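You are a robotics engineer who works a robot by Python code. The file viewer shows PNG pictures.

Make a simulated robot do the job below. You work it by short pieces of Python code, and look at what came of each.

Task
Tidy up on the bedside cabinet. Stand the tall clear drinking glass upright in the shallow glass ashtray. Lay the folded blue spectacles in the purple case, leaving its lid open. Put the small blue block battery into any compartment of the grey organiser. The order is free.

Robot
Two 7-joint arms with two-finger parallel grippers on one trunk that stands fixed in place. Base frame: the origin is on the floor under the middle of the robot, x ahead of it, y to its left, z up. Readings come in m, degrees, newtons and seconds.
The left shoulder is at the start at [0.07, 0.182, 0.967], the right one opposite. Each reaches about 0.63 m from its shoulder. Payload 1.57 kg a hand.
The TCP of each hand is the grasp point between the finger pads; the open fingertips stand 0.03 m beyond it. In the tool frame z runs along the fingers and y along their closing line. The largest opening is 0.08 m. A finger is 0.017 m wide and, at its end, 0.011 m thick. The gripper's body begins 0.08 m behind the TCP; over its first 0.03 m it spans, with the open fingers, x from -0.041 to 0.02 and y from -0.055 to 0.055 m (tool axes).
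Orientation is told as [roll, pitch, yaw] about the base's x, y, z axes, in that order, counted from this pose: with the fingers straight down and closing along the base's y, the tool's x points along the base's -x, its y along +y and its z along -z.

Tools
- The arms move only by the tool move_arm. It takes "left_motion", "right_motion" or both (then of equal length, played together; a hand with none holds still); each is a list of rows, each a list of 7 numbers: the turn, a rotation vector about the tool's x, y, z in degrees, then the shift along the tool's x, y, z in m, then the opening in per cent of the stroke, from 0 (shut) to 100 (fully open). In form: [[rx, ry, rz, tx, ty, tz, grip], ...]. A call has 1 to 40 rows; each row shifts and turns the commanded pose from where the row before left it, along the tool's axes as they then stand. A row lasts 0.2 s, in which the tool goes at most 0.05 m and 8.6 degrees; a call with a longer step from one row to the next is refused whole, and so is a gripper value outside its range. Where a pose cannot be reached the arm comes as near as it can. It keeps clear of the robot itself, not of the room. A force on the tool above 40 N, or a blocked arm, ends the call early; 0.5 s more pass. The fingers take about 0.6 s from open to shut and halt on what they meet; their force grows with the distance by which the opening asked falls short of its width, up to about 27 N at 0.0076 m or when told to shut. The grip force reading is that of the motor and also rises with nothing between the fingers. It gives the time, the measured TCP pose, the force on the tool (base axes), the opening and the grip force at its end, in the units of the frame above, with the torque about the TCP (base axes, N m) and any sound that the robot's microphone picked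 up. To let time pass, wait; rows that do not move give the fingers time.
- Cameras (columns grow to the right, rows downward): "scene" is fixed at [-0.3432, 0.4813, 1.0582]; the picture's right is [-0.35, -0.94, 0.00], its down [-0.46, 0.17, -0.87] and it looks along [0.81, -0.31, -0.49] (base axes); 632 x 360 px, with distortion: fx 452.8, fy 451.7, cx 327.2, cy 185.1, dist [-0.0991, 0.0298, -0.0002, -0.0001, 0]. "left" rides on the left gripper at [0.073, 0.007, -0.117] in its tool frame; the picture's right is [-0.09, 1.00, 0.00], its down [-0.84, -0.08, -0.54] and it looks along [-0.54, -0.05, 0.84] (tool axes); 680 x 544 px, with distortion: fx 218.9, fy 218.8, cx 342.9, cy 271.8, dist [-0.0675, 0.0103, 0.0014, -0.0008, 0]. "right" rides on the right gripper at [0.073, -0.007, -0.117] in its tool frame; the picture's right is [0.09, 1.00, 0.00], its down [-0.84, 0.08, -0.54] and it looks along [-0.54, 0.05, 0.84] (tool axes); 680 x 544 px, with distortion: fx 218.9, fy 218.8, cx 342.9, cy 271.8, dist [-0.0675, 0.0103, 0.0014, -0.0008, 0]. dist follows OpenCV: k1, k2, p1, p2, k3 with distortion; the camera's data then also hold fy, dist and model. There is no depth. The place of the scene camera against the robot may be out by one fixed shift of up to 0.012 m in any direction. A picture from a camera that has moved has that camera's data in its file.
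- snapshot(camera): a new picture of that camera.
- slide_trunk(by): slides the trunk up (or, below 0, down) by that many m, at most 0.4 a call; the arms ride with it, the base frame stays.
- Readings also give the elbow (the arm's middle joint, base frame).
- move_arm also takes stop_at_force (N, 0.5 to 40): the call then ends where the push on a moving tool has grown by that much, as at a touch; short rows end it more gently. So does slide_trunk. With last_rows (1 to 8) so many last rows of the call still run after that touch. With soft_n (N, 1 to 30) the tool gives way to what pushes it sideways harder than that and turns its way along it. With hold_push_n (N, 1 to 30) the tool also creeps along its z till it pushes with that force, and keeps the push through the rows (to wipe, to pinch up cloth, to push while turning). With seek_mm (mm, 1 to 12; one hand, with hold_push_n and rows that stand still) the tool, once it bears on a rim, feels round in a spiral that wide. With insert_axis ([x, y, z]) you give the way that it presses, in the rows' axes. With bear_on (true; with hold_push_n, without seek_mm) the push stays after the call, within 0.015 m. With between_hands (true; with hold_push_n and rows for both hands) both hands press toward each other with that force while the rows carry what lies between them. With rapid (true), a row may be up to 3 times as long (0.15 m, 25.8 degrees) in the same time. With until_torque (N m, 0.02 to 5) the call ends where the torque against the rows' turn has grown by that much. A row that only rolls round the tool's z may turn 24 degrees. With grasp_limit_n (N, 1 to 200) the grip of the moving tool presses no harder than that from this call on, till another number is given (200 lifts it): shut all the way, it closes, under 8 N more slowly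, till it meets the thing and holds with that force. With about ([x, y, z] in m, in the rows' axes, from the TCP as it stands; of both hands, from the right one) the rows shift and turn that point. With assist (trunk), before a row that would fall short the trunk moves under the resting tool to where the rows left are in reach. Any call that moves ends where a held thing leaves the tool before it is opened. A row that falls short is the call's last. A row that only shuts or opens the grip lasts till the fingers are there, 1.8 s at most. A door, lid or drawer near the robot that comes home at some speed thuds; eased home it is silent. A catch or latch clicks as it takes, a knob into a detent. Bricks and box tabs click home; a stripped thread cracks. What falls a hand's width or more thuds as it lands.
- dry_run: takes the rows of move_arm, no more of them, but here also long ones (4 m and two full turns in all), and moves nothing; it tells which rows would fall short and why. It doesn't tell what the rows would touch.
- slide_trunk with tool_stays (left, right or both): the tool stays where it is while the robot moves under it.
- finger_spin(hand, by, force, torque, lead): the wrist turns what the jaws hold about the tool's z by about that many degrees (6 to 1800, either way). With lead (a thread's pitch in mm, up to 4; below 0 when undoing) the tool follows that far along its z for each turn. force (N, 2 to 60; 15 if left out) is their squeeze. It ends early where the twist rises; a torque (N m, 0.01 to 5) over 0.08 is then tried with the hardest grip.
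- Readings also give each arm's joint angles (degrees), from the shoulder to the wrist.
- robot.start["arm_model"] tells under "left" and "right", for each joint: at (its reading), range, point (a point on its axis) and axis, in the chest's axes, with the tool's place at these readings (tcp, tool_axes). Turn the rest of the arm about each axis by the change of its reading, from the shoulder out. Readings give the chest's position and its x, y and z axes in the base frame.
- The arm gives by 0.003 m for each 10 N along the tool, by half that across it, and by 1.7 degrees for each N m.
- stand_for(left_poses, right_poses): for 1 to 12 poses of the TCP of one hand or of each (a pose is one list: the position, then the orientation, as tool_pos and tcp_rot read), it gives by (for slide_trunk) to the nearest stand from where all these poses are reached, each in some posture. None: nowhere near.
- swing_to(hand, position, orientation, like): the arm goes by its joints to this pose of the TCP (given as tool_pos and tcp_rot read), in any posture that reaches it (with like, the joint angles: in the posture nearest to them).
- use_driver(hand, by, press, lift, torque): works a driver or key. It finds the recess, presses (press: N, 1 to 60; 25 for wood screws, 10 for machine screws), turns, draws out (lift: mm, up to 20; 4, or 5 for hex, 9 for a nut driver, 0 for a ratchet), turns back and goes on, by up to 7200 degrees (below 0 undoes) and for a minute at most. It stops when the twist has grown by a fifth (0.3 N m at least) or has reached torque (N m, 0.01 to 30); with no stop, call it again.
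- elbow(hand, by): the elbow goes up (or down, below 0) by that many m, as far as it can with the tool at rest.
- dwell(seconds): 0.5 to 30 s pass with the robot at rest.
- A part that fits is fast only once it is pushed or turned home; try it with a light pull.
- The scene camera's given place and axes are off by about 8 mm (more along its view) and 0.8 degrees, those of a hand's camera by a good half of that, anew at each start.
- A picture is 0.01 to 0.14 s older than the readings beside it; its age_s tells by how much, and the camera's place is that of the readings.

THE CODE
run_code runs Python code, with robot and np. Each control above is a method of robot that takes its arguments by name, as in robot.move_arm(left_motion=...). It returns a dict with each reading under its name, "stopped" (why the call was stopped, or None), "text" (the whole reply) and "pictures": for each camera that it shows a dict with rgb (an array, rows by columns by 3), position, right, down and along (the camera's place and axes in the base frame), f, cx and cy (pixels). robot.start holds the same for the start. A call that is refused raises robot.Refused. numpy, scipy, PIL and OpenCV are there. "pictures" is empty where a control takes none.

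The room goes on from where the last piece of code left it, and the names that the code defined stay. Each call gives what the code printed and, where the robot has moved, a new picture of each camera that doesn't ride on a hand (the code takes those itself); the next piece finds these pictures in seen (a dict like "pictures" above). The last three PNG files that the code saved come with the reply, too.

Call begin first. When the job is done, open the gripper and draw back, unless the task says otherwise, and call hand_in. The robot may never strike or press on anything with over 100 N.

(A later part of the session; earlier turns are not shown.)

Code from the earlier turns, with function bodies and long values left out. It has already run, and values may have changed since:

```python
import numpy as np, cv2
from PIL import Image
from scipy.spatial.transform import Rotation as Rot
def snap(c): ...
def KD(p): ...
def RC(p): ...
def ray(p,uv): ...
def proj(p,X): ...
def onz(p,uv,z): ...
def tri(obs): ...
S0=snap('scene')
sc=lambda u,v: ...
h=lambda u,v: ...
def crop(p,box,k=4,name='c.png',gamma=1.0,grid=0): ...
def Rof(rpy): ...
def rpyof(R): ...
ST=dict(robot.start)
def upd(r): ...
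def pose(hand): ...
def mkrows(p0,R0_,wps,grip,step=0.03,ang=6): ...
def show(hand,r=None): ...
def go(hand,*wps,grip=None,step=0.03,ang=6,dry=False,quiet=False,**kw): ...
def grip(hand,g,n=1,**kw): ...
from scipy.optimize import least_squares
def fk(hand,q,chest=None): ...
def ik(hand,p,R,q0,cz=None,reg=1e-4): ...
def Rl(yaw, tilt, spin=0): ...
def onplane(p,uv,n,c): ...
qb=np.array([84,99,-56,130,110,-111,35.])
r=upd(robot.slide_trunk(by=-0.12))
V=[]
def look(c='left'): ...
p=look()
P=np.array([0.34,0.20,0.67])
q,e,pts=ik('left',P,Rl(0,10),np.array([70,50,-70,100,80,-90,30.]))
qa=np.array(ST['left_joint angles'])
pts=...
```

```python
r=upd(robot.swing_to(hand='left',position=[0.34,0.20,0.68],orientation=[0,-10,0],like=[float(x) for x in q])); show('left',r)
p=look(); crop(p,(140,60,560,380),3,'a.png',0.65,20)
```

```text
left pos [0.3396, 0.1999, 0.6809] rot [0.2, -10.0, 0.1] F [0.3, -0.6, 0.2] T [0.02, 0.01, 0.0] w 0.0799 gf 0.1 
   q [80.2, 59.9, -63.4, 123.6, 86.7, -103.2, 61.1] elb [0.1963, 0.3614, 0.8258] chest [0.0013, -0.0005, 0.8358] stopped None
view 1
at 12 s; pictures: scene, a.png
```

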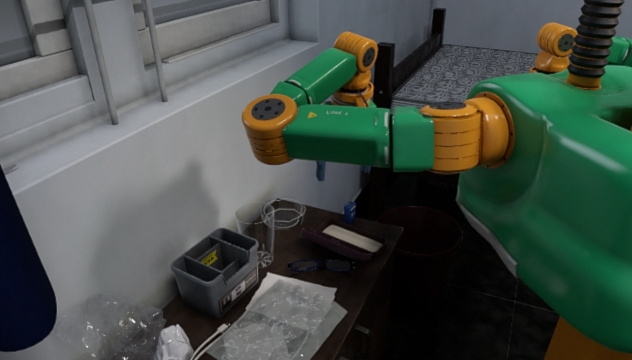

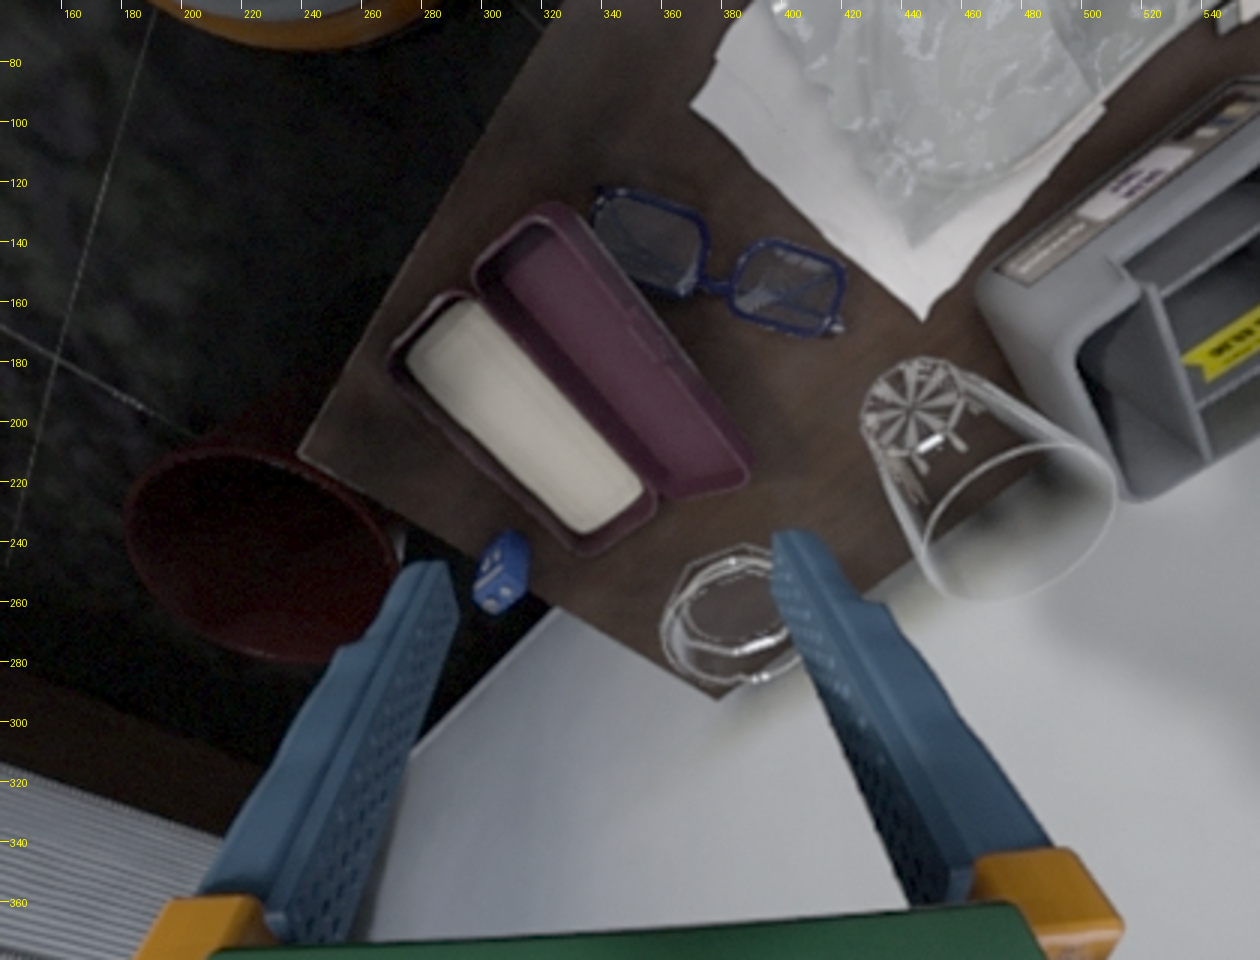

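```python
r=upd(robot.slide_trunk(by=-0.05))
go('left',([0.345,0.20,0.58],Rl(-15,0)))
p=look(); crop(p,(170,90,530,360),4,'a.png',0.6,20)
go('left',([0.40,0.13,0.60],Rl(-45,5)))
p=look(); crop(p,(190,60,550,330),4,'b.png',0.6,20)
go('left',([0.41,0.17,0.61],Rl(40,5)))
p=look(); crop(p,(160,60,600,380),3,'c.png',0.6,20)
```

```text
left pos [0.3449, 0.2015, 0.5783] rot [-0.1, 0.2, -15.2] F [-0.7, -0.2, 0.1] T [-0.02, 0.02, 0.02] w 0.0799 gf 0.1 
   q [72.4, 54.8, -67.5, 111.1, 83.4, -100.9, 38.5] elb [0.2064, 0.3445, 0.7548] chest [0.0024, 0.0004, 0.7877] stopped None
   ["left joints allow a turn about the tool's z of: [210.0, -130.0]"]
view 2
left pos [0.4002, 0.1271, 0.5992] rot [0.2, -5.2, -44.9] F [0.1, -0.1, 0.0] T [0.02, -0.02, 0.0] w 0.0799 gf 0.1 
   q [78.6, 35.3, -68.6, 94.6, 80.3, -100.1, 11.2] elb [0.2584, 0.2925, 0.7567] chest [0.0027, 0.0001, 0.7877] stopped None
   ["left joints allow a turn about the tool's z of: [180.0, -160.0]"]
view 3
left pos [0.4085, 0.1727, 0.6109] rot [0.2, -4.9, 39.9] F [0.7, -0.3, 0.1] T [-0.01, 0.02, 0.0] w 0.0799 gf 0.1 
   q [84.6, 38.3, -72.9, 91.1, 80.7, -103.9, 90.4] elb [0.2522, 0.3021, 0.7744] chest [0.0029, 0.0008, 0.7854] stopped None
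   ["left joints allow a turn about the tool's z of: [260.0, -80.0]"]
view 4
at 20 s; pictures: scene, a.png, b.png, c.png
```

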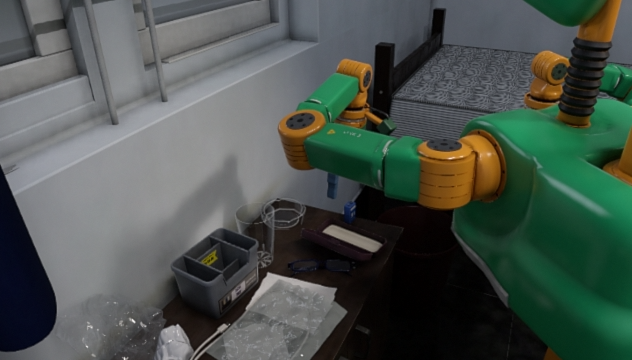

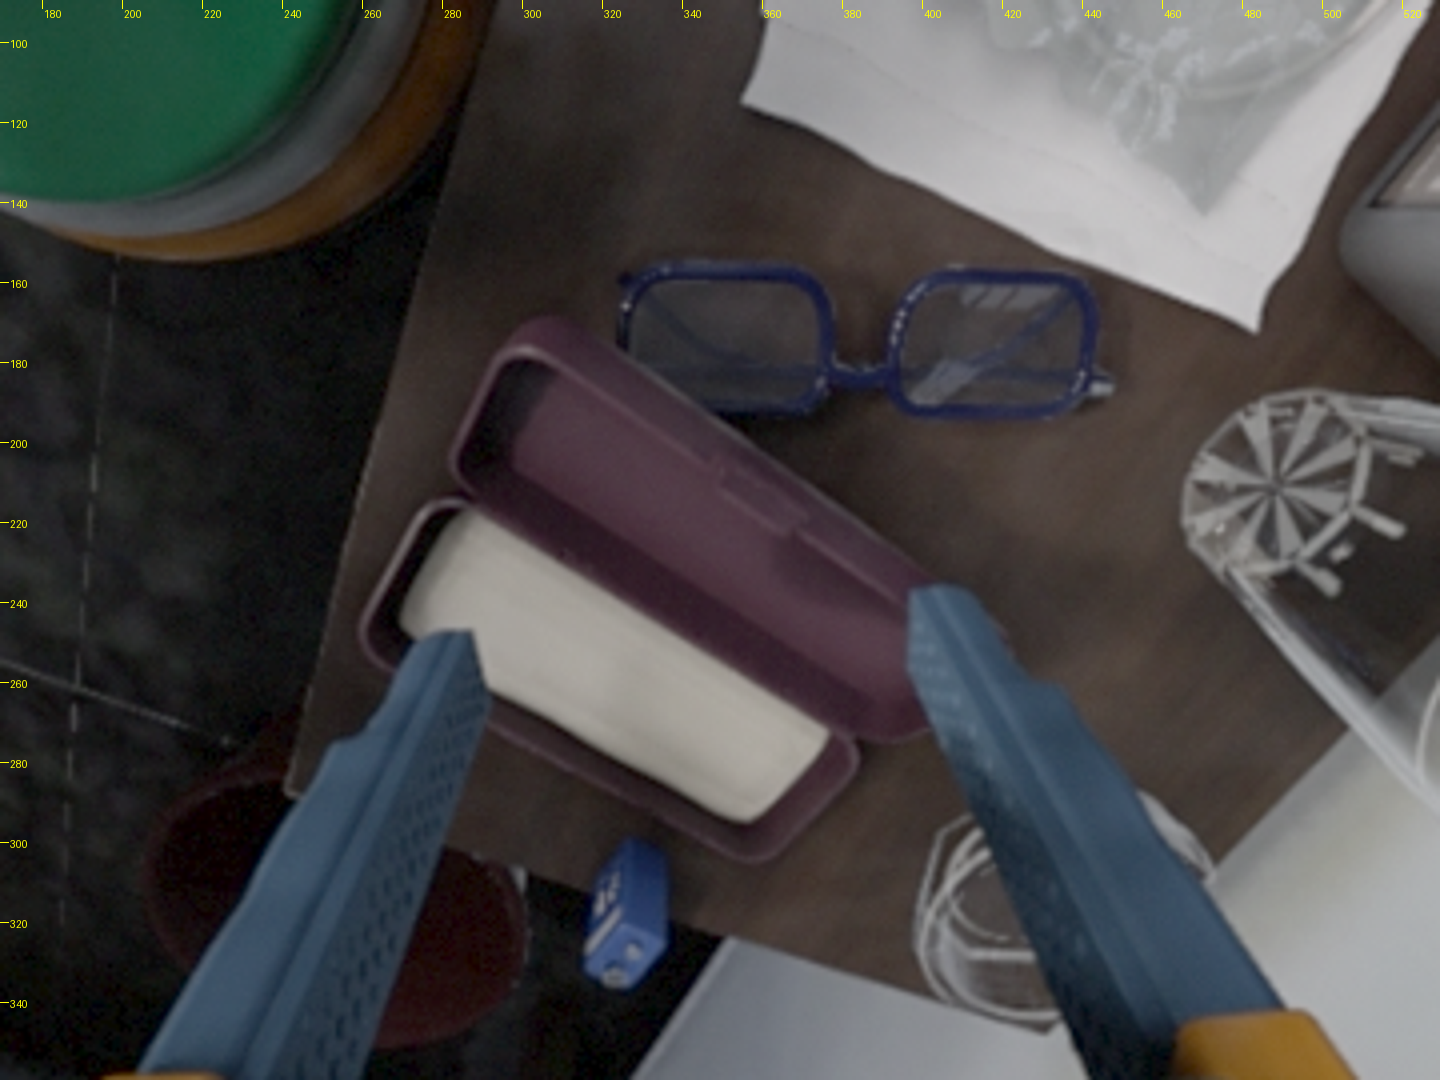

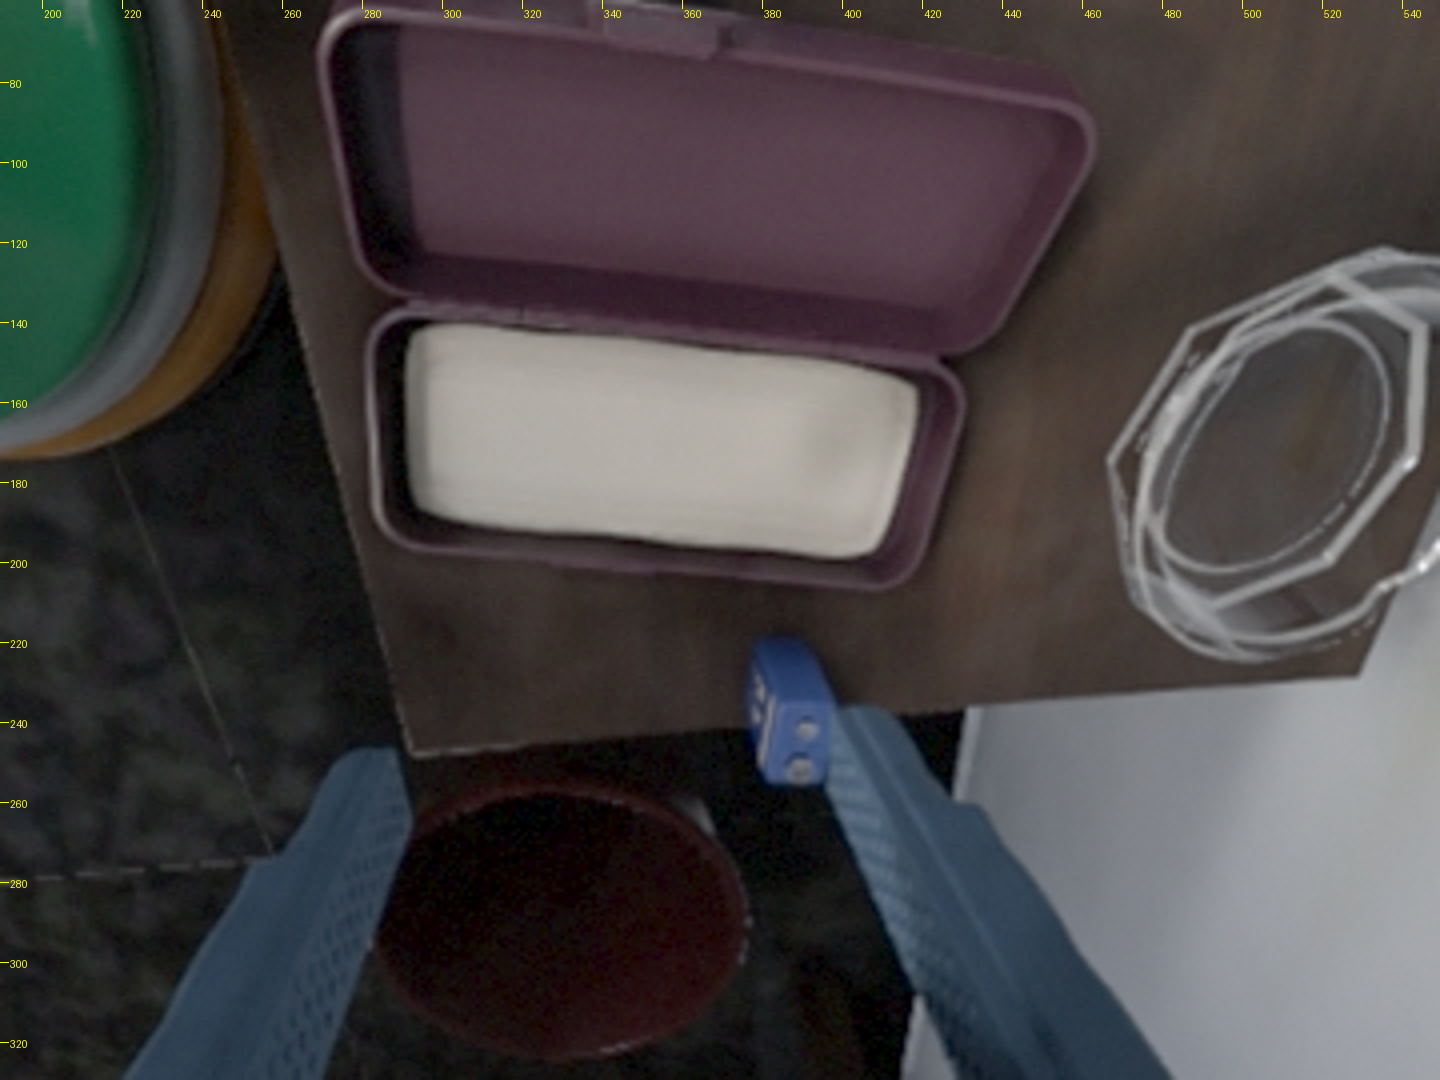

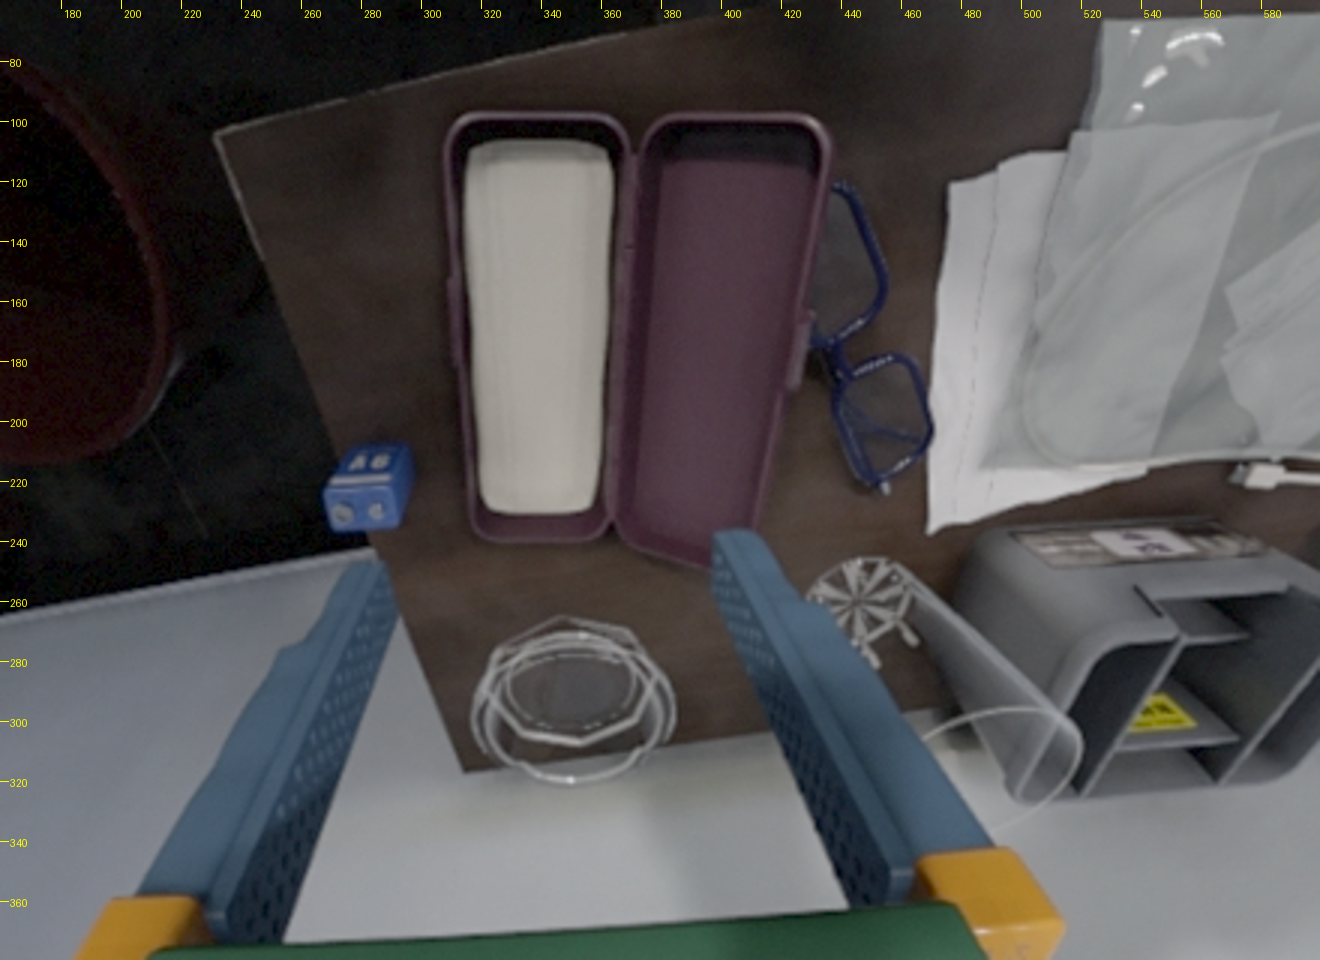

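```python
go('left',([0.41,0.20,0.66],Rl(30,10)),([0.46,0.27,0.66],Rl(25,15)))
p=look(); crop(p,(190,60,590,360),3,'a.png',0.6,20)
go('left',([0.40,0.36,0.66],Rl(45,10)))
p=look(); crop(p,(160,60,560,360),3,'b.png',0.6,20)
go('left',([0.32,0.43,0.66],Rl(45,5)))
p=look(); crop(p,(140,60,540,360),3,'c.png',0.6,20)
```

```text
left pos [0.4607, 0.2714, 0.6596] rot [0.0, -14.9, 25.2] F [-0.7, 0.7, 1.4] T [0.0, 0.02, 0.01] w 0.0799 gf 0.1 
   q [96.8, 47.9, -80.4, 78.2, 79.0, -96.5, 53.7] elb [0.2328, 0.3286, 0.8088] chest [0.0026, -0.0001, 0.7867] stopped None
   ["left joints allow a turn about the tool's z of: [220.0, -120.0]"]
view 5
left pos [0.4016, 0.3589, 0.6588] rot [-0.3, -10.0, 44.9] F [-0.4, 0.1, -1.0] T [0.03, 0.0, -0.02] w 0.0799 gf 0.0 
   q [96.3, 64.5, -77.8, 81.6, 81.3, -102.8, 59.9] elb [0.1837, 0.3714, 0.8033] chest [0.0024, 0.0002, 0.7867] stopped None
   ["left joints allow a turn about the tool's z of: [230.0, -110.0]"]
view 6
left pos [0.3186, 0.4292, 0.6621] rot [-0.2, -5.0, 45.1] F [-0.6, 0.2, 0.4] T [-0.02, 0.02, 0.01] w 0.0799 gf 0.0 
   q [96.3, 83.4, -74.6, 84.6, 84.9, -107.9, 44.9] elb [0.1149, 0.3998, 0.7965] chest [0.0016, 0.0002, 0.7869] stopped None
   ["left joints allow a turn about the tool's z of: [210.0, -120.0]"]
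view 7
at 24 s; pictures: scene, a.png, b.png, c.png
```

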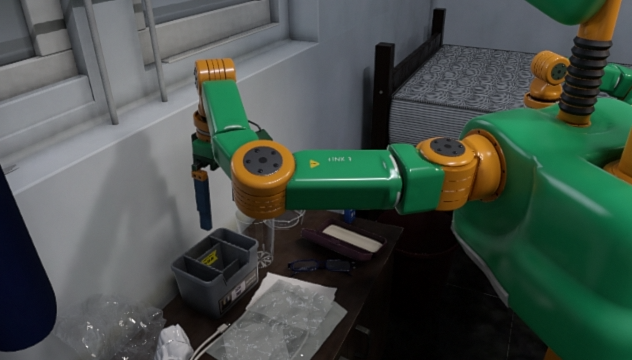

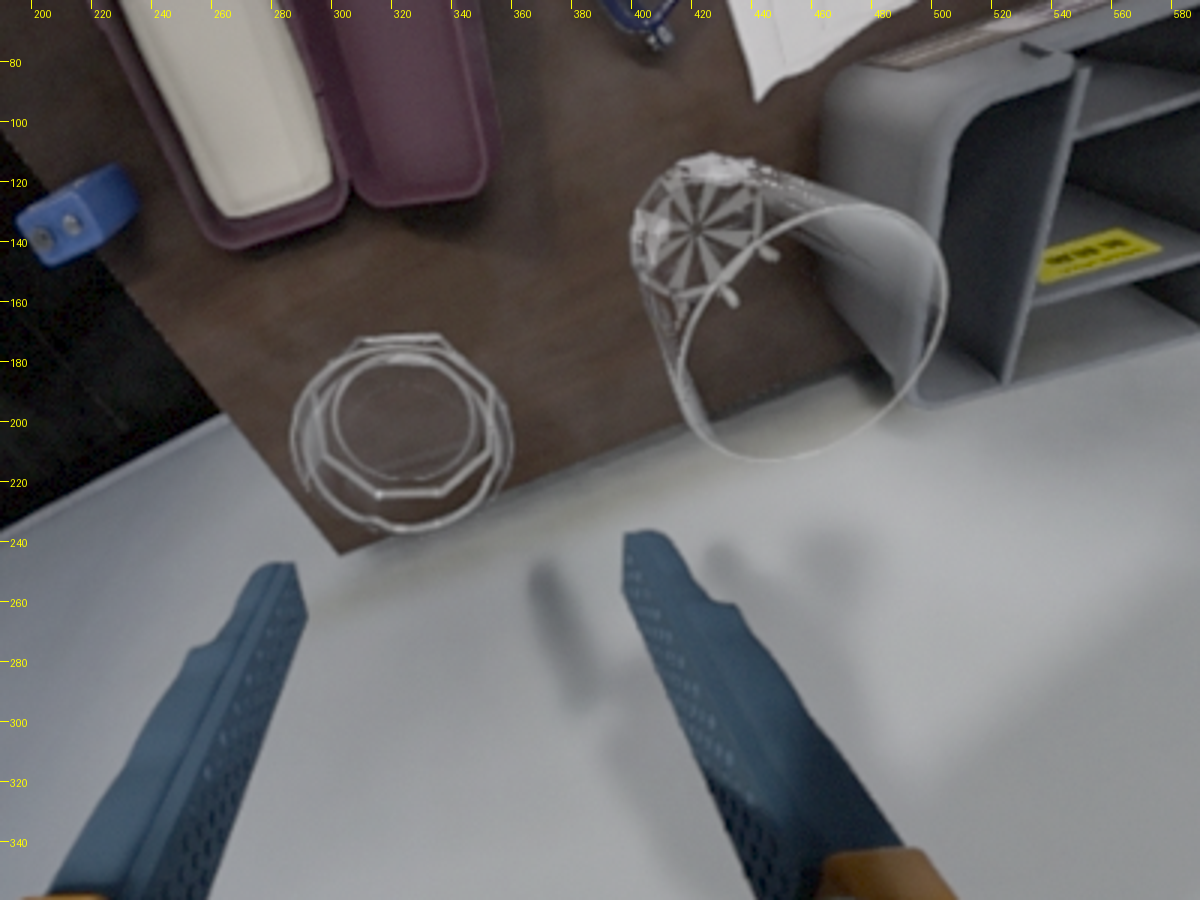

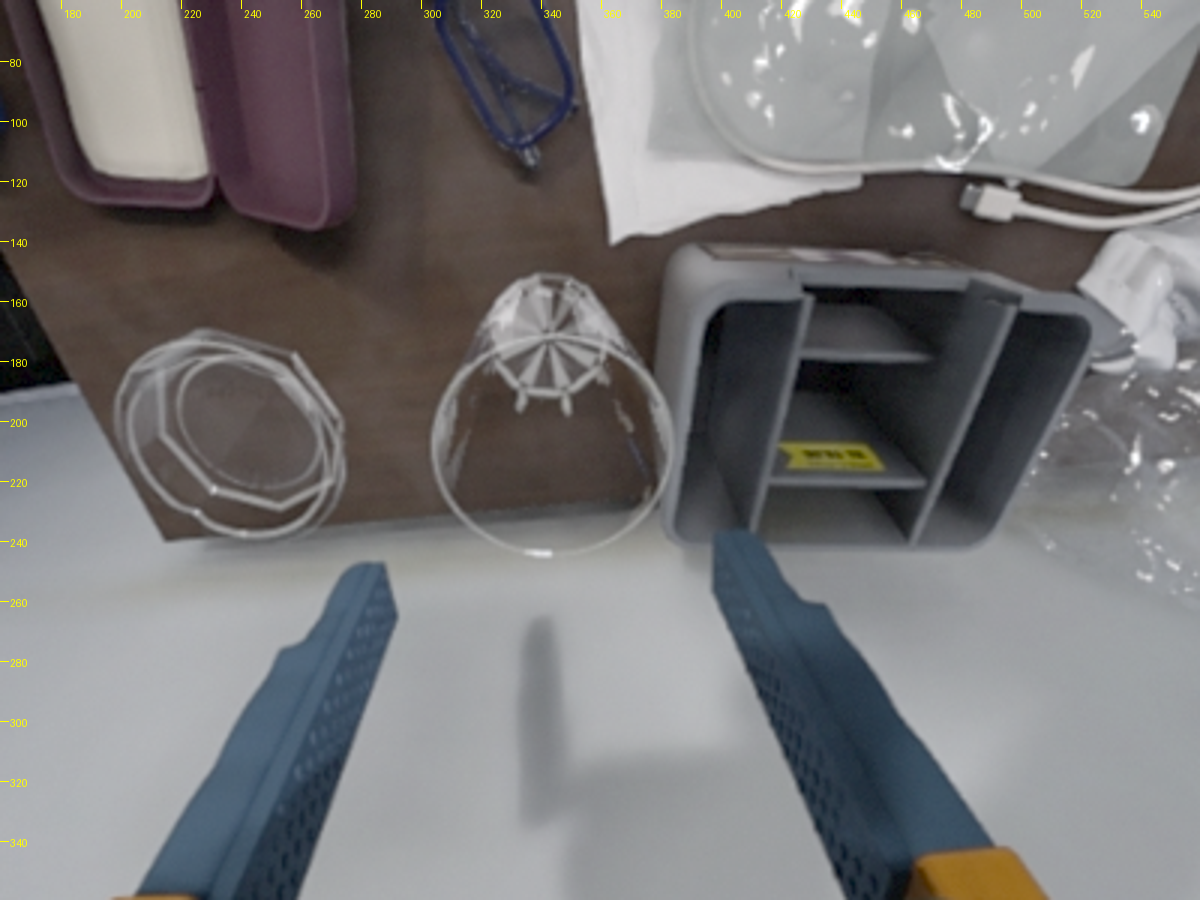

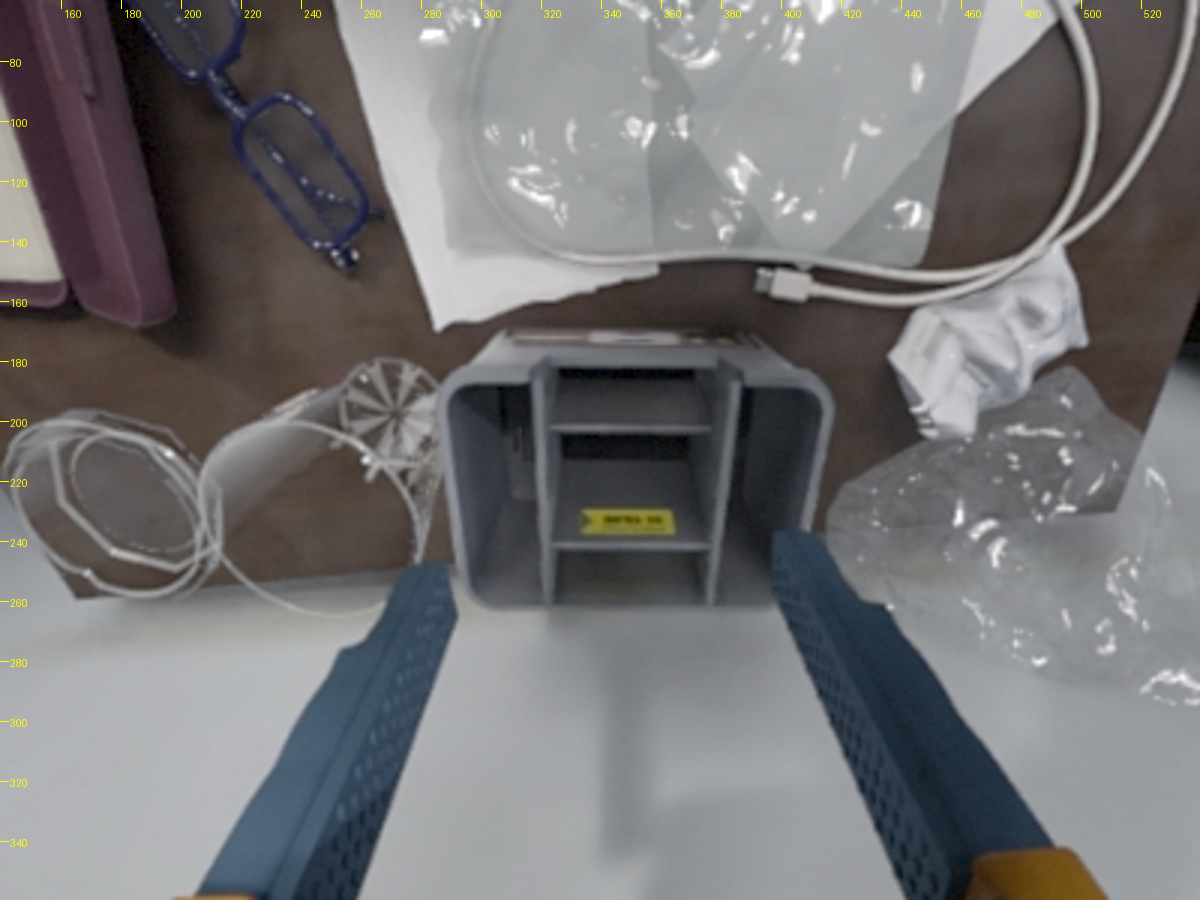

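```python
CB={0:(140,60,3),1:(140,60,3),2:(170,90,4),3:(190,60,4),4:(160,60,3),5:(190,60,3),6:(160,60,3),7:(140,60,3)}
def px(i,u,v):
    a,b,k=CB[i]; return (a+(u+.5)/k-.5,b+(v+.5)/k-.5)
F={'cf':{0:(265,660),1:(298,455),2:(285,795),3:(411,756),4:(214,135)},
'cb':{0:(632,858),1:(719,701),2:(1050,1034),3:(1360,675),4:(465,773),5:(340,555),6:(164,542),7:(77,599)},
'p1':{0:(751,567),1:(924,322),2:(1258,334),4:(928,537),5:(757,102),6:(611,245),7:(437,333)},
'p2':{0:(547,433),1:(691,105),2:(741,103),4:(948,184)},
'star':{0:(753,629),1:(909,409),2:(1276,487),4:(860,603),5:(697,233),6:(549,336),7:(392,414)},
'tb':{2:(614,977),3:(800,770),4:(342,513),5:(41,238)},
'ts':{2:(632,951),3:(807,729),4:(376,512),5:(71,224)},
'p3':{0:(862,424),1:(1106,104),6:(862,187),7:(659,274)}}
def corr(p,c):
    q=dict(p); R=RC(p); q['position']=np.array(p['position'])+R@c[:3]; R2=R@Rot.from_rotvec(c[3:6]).as_matrix()
    q['right'],q['down'],q['along']=R2.T; return q
names=list(F)
X0=np.array([tri([(V[i],px(i,*uv)) for i,uv in F[n].items()])[0] for n in names])
def res(x):
    c=x[:6];X=x[6:].reshape(-1,3);out=[]
    for n,Xn in zip(names,X):
        for i,uv in F[n].items(): out+=list((proj(corr(V[i],c),Xn)[0]-px(i,*uv))/0.5)
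    return np.r_[out,c[:3]/0.003,c[3:]/np.radians(0.4)]
x0=np.r_[np.zeros(6),X0.ravel()]; print(np.sqrt(np.mean(res(x0)[:-6]**2))*.5)
s=least_squares(res,x0,x_scale=0.001); CAL=s.x[:6]; print(np.sqrt(np.mean(s.fun[:-6]**2))*.5,CAL[:3],np.degrees(CAL[3:]))
cov=np.linalg.inv(s.jac.T@s.jac); print(np.sqrt(np.diag(cov))[:9])
for n,a,b in zip(names,X0,s.x[6:].reshape(-1,3)): print(n,a,b)
C=lambda i: corr(V[i],CAL)
p=C(7);tp,tR=V[7]['tcp']
for y in(-.04,.04):
    for x in (-.0085,0,.0085): print(y,x,proj(p,tp+tR@np.array([x,y,.03])),proj(V[7],tp+tR@np.array([x,y,.03])))
crop(V[7],(250,220,440,320),7,'a.png',0.8,10)
```

```text
1.0919439156120223
0.3821832178505107 [ 0.0006 -0.003  -0.003 ] [-0.084   0.1443  0.1571]
[0.0006 0.0009 0.0011 0.0019 0.0016 0.0012 0.0006 0.0009 0.0023]
cf [0.3958 0.0312 0.4577] [0.3944 0.0308 0.454 ]
cb [0.6332 0.2633 0.4471] [0.6263 0.2638 0.451 ]
p1 [0.3596 0.3595 0.4503] [0.3555 0.3593 0.4533]
p2 [0.2648 0.2442 0.4535] [0.2613 0.2462 0.452 ]
star [0.4056 0.3624 0.4508] [0.4014 0.3625 0.4534]
tb [0.4756 0.1255 0.5008] [0.4739 0.1262 0.4989]
ts [0.4679 0.1356 0.5   ] [0.4661 0.1364 0.4983]
p3 [0.2758 0.4234 0.4445] [0.2717 0.4227 0.449 ]
-0.04 -0.0085 [[292.6872 265.8145]] [[293.2279 262.0298]]
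-0.04 0 [[290.3071 256.4375]] [[290.8408 252.3804]]
-0.04 0.0085 [[287.8118 246.5565]] [[288.3373 242.2083]]
0.04 -0.0085 [[394.4584 257.2644]] [[396.8053 253.5204]]
0.04 0 [[394.7956 247.4479]] [[397.2138 243.4137]]
0.04 0.0085 [[395.1356 237.0931]] [[397.6275 232.7482]]
at 24 s; pictures: a.png
```

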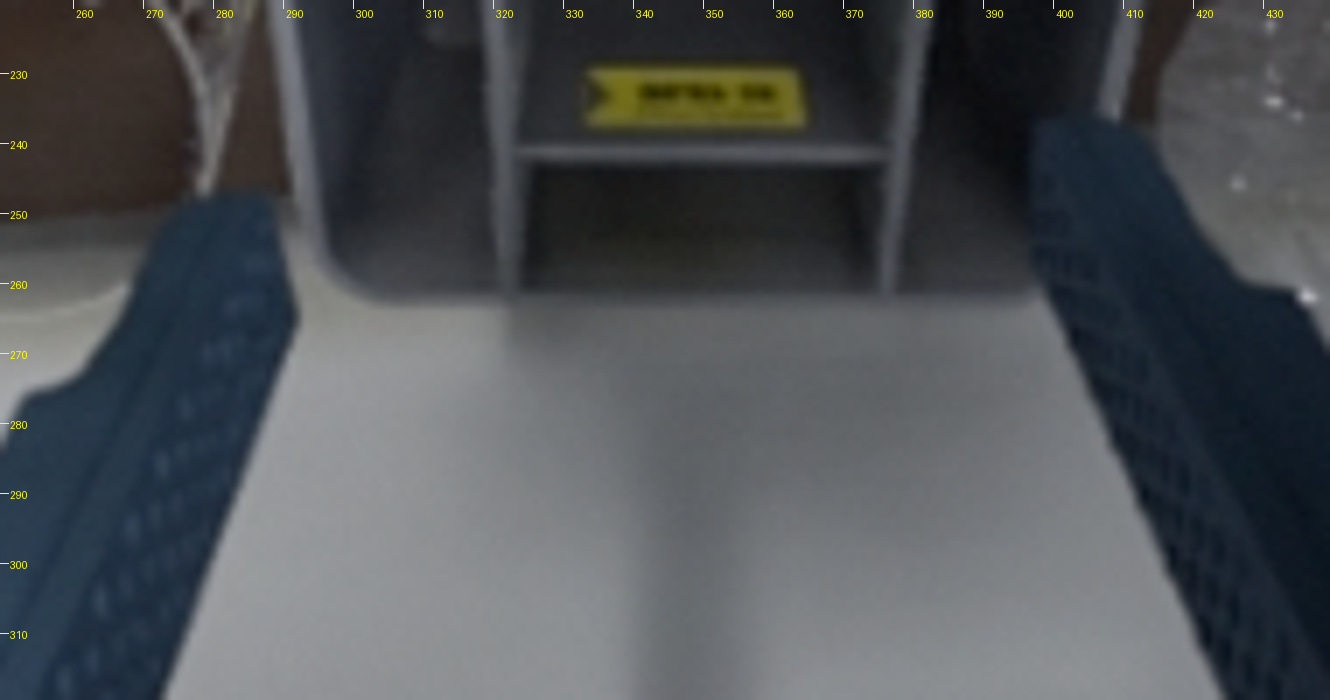

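```python
FT=[((.0085,-.04,.03),(288.3,247.3)),((-.0085,-.04,.03),(292.2,265.3)),((.0085,.04,.03),(397,236.8)),((-.0085,.04,.03),(396.8,257))]
def res2(x):
    p=corr(V[7],x[:6]);tp,tR=V[7]['tcp']
    return np.r_[res(x),np.concatenate([(proj(p,tp+tR@np.array(a))[0]-b)/0.8 for a,b in FT])]
s=least_squares(res2,s.x,x_scale=0.001); CAL=s.x[:6]; print(np.sqrt(np.mean(s.fun[:-14]**2))*.5,CAL[:3],np.degrees(CAL[3:]),s.fun[-8:])
for n,b in zip(names,s.x[6:].reshape(-1,3)): print(n,b)
def fitcircle(obs,x0,fixz=None):
    def f(x):
        out=[]
        for p,uv in obs:
            X=onz(p,uv,x[2] if fixz is None else fixz); out.append(np.hypot(X[0]-x[0],X[1]-x[1])-x[3])
        return np.array(out)*1000
    s=least_squares(f,x0,x_scale=0.001); return s.x,np.sqrt(np.mean(s.fun**2))
def ob(d): return [(C(i),px(i,*uv)) for i,l in d.items() for uv in l]
rim={5:[(680,370),(705,295),(760,242),(850,206),(920,230),(945,300),(920,370),(850,437),(770,460),(705,435)],
6:[(433,450),(455,380),(545,335),(630,365),(671,440),(640,510),(545,553),(465,520)],
1:[(925,545),(960,485),(1060,445),(1115,490),(1075,560),(975,602)],
7:[(202,490),(225,440),(290,422),(370,450),(415,520),(250,585),(330,616)]}
print('glass rim',fitcircle(ob(rim),[.4,.36,.57,.037]))
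ash={5:[(402,347),(330,378),(312,430),(335,500),(410,531),(475,497),(495,430),(470,378)],
6:[(128,420),(150,365),(210,342),(290,370),(335,450),(310,515),(245,535),(170,490)],
4:[(570,780),(500,750),(483,710),(510,660),(575,635),(640,660),(665,715),(630,760)]}
print('ash rim',fitcircle(ob(ash),[.51,.28,.49,.04]))
ashb={5:[(402,360),(333,420),(402,478),(476,420),(352,378),(455,460)],6:[(178,400),(230,361),(322,440),(275,487),(200,455)],3:[(1310,322),(1388,400),(1300,545),(1215,570),(1165,520),(1225,380)]}
print('ash bottom',fitcircle(ob(ashb),[.51,.28,.46,.03]))
gb={2:[(1183,500),(1215,430),(1310,390),(1200,555)],1:[(861,415),(880,375),(925,357)],5:[(631,230),(660,170),(715,152)],7:[(340,400),(385,358),(430,370)]}
print('glass base',fitcircle(ob(gb),[.4,.36,.452,.025],fixz=.452))
from PIL import ImageDraw
def topmap(p,z,x0,x1,y0,y1,name,sc=4000,gamma=0.6,marks=[]):
    # picture: right = +y, down = +x
    ys=np.arange(y0,y1,1/sc);xs=np.arange(x0,x1,1/sc); Y,X=np.meshgrid(ys,xs)
    Pc=(np.stack([X,Y,np.full_like(X,z)],-1)-p['position'])@RC(p)
    a=Pc[...,0]/Pc[...,2];b=Pc[...,1]/Pc[...,2];r2=a*a+b*b;k1,k2,p1,p2,_=p['dist'];f=1+k1*r2+k2*r2*r2
    u=p['f']*(a*f+2*p1*a*b+p2*(r2+2*a*a))+p['cx'];v=p['fy']*(b*f+p1*(r2+2*b*b)+2*p2*a*b)+p['cy']
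    img=cv2.remap(((p['rgb']/255.)**gamma*255).astype(np.uint8),u.astype(np.float32),v.astype(np.float32),cv2.INTER_CUBIC)
    im=Image.fromarray(img);d=ImageDraw.Draw(im)
    for x in np.arange(np.ceil(x0*50)/50,x1,.02):
        d.text((2,(x-x0)*sc-5),'%.2f'%x,fill=(255,255,0))
        for y in np.arange(np.ceil(y0*50)/50,y1,.02):
            c=((y-y0)*sc,(x-x0)*sc); d.line([c[0]-3,c[1],c[0]+3,c[1]],fill=(255,255,0));d.line([c[0],c[1]-3,c[0],c[1]+3],fill=(255,255,0))
    for y in np.arange(np.ceil(y0*50)/50,y1,.02): d.text(((y-y0)*sc-10,2),'%.2f'%y,fill=(255,255,0))
    for m in marks: d.line([((q[1]-y0)*sc,(q[0]-x0)*sc) for q in m],fill=(0,255,0))
    if name: im.save(name)
    return im
# spectacles & organiser points
print('spec hinge',tri([(C(2),px(2,1103,387)),(C(4),px(4,884,487)),(C(6),px(6,530,157)),(C(7),px(7,345,260)),(C(1),px(1,838,327))]))
print('spec bridge',tri([(C(2),px(2,858,377)),(C(4),px(4,835,358)),(C(7),px(7,227,95)),(C(1),px(1,716,287)),(C(0),px(0,577,549))]))
print('org div L back',tri([(C(6),px(6,755,525)),(C(7),px(7,547,597)),(C(5),px(5,1008,380)),(C(4),px(4,1082,793))]))
print('org div L front',tri([(C(6),px(6,808,297)),(C(7),px(7,538,372)),(C(5),px(5,1084,68)),(C(4),px(4,1180,637))]))
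print('org div R back',tri([(C(6),px(6,914,540)),(C(7),px(7,710,598)),(C(0),px(0,1080,608)),(C(4),px(4,1221,780))]))
print('org div R front',tri([(C(6),px(6,1012,308)),(C(7),px(7,737,380))]))
topmap(C(2),.467,.27,.50,.06,.34,'a.png')
topmap(C(3),.472,.30,.52,.02,.28,'b.png')
topmap(C(7),.548,.26,.44,.34,.56,'c.png')
```

```text
0.3918932675940994 [-0.0001 -0.003  -0.0024] [-0.022   0.215   0.2017] [-0.0576 -0.7466  1.1492  0.9105 -1.3384  0.4353 -1.9849  0.4744]
cf [0.3945 0.0304 0.453 ]
cb [0.6266 0.2637 0.4501]
p1 [0.3556 0.3592 0.4527]
p2 [0.2613 0.246  0.4514]
star [0.4016 0.3624 0.4528]
tb [0.4742 0.1258 0.4981]
ts [0.4664 0.1361 0.4974]
p3 [0.2717 0.4227 0.4486]
glass rim (array([0.4017, 0.3629, 0.5681, 0.0378]), np.float64(0.6749989228398666))
ash rim (array([0.5289, 0.2747, 0.4738, 0.0483]), np.float64(2.368039033150625))
ash bottom (array([0.5278, 0.2745, 0.4546, 0.0335]), np.float64(1.5182647653160326))
glass base (array([0.4007, 0.3625, 0.452 , 0.0273]), np.float64(0.8307299494152541))
spec hinge (array([0.3516, 0.3132, 0.4629]), [[-0.2, -1.1], [-0.1, 0.2], [0.4, 0.9], [-0.9, 0.1], [-0.2, -0.2]])
spec bridge (array([0.3277, 0.2536, 0.4644]), [[0.1, -0.8], [0.6, 0.6], [0.7, 1.9], [-1.0, -1.0], [-0.6, 0.6]])
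org div L back (array([0.3866, 0.4533, 0.5443]), [[-1.4, 3.3], [0.1, -0.6], [-0.0, -2.5], [0.9, -0.4]])
org div L front (array([0.3174, 0.3975, 0.5428]), [[0.1, -0.3], [-0.4, 1.9], [-0.0, -0.7], [0.6, -0.9]])
org div R back (array([0.3449, 0.5084, 0.5433]), [[-0.0, -0.0], [0.2, 0.4], [-0.5, -0.3], [0.1, 0.3]])
org div R front (array([0.2745, 0.4514, 0.542 ]), [[0.1, -0.4], [0.0, 0.4]])
at 24 s; pictures: a.png, b.png, c.png
```

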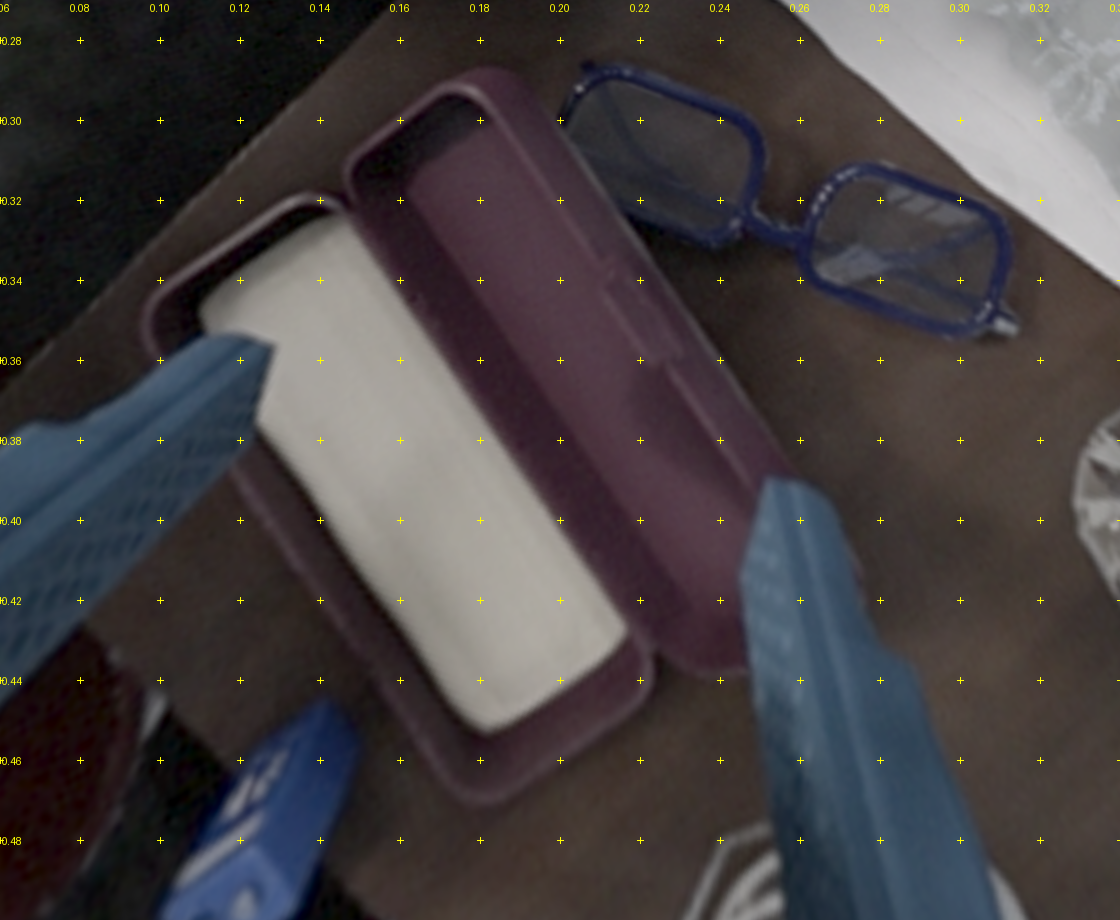

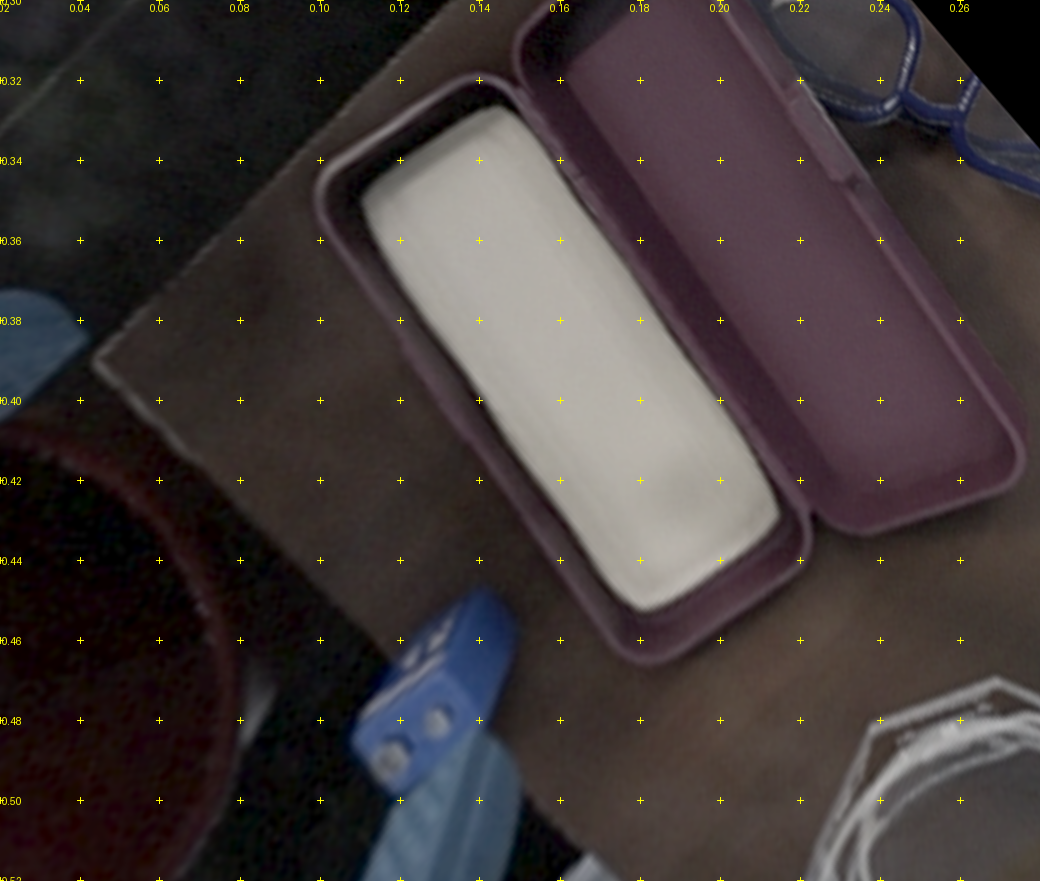

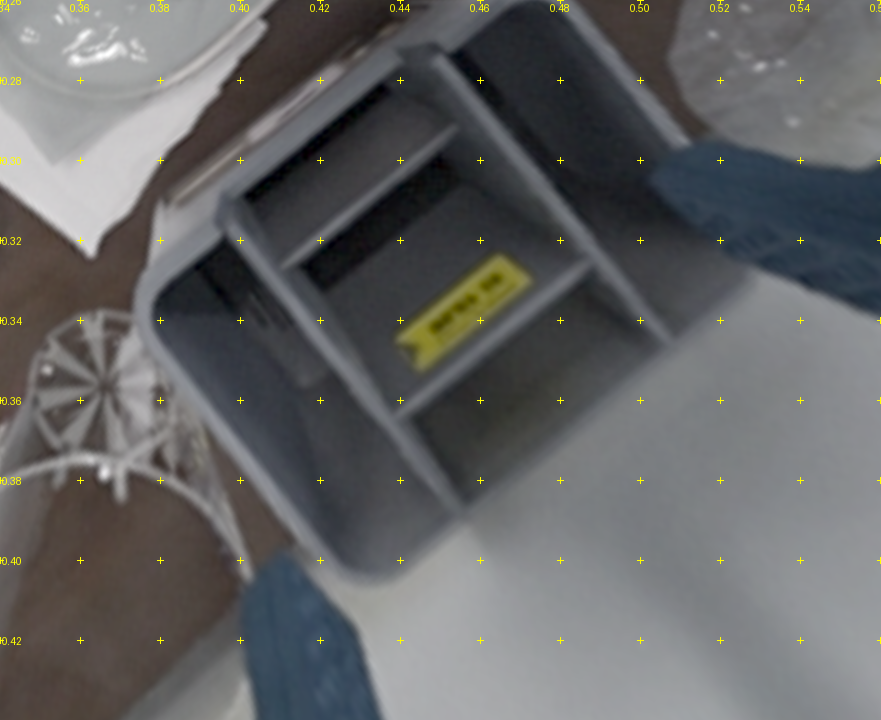

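```python
ZT=0.451
G=np.array([0.4015,0.3627,0.536]); RG=Rl(-25,30)
for P,R in [(G,RG),(G-0.09*RG[:,2],RG),(G+[0,0,.05],RG),([0.528,0.2745,0.59],Rl(20,30)),([0.528,0.2745,0.54],Rl(20,30))]:
    q,e,pts=ik('left',np.array(P),R,np.array([70,60,-70,90,60,-80,30.])); print(q.round(),round(e,4),pts[3],pts[5])
pre=G-0.10*RG[:,2]; print(pre)
go('left',([0.34,0.39,0.67],Rl(10,15)),(pre,RG),dry=True)
go('left',([0.34,0.39,0.67],Rl(10,15)),(pre,RG))
p=look(); 
def circ(c,r,z,n=48): return np.array([[c[0]+r*np.cos(a),c[1]+r*np.sin(a),z] for a in np.linspace(0,2*np.pi,n+1)])
def over(p,box,k,name,lines=[],gamma=0.6,grid=20):
    im=crop(p,box,k,name,gamma,grid); d=ImageDraw.Draw(im)
    for L in lines:
        uv=proj(p,L)
        for u,v in uv:
            x,y=(u-box[0]+.5)*k,(v-box[1]+.5)*k; d.ellipse([x-1,y-1,x+1,y+1],fill=(0,255,0))
    im.save(name)
CB[8]=(200,140,4)
over(C(8),(200,140,500,400),4,'a.png',[circ((.4017,.3629),.0378,.5681),circ(G,.0273,.452)])
```

```text
[ 57.  84. -71.  87. 102. -48. -29.] 0.0 [0.1105 0.3955 0.7692] [0.3064 0.4072 0.7179]
[ 64.  98. -65.  96. 108. -62. -30.] 0.0 [0.0645 0.3996 0.8001] [0.2656 0.4262 0.7958]
[ 65.  87. -69.  90. 101. -59. -25.] 0.0 [0.1041 0.3973 0.7804] [0.3064 0.4072 0.7679]
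[ 75.  42. -69.  73.  54. -77.  49.] 0.0 [0.2416 0.3125 0.7507] [0.4293 0.2386 0.7719]
[ 68.  41. -69.  70.  50. -70.  50.] 0.0 [0.2388 0.308  0.7283] [0.4293 0.2386 0.7219]
[0.3562 0.3838 0.6226]
every row is in reach
left pos [0.3546, 0.3844, 0.6207] rot [0.3, -29.9, -25.0] F [1.2, -0.2, 0.9] T [-0.02, 0.01, 0.01] w 0.0799 gf 0.1 
   q [86.3, 99.2, -82.5, 98.0, 104.6, -66.9, -28.4] elb [0.0563, 0.4002, 0.7904] chest [0.0015, 0.0001, 0.7869] stopped None
   ["left joints allow a turn about the tool's z of: [140.0, -200.0]"]
view 8
at 28 s; pictures: scene, a.png
```

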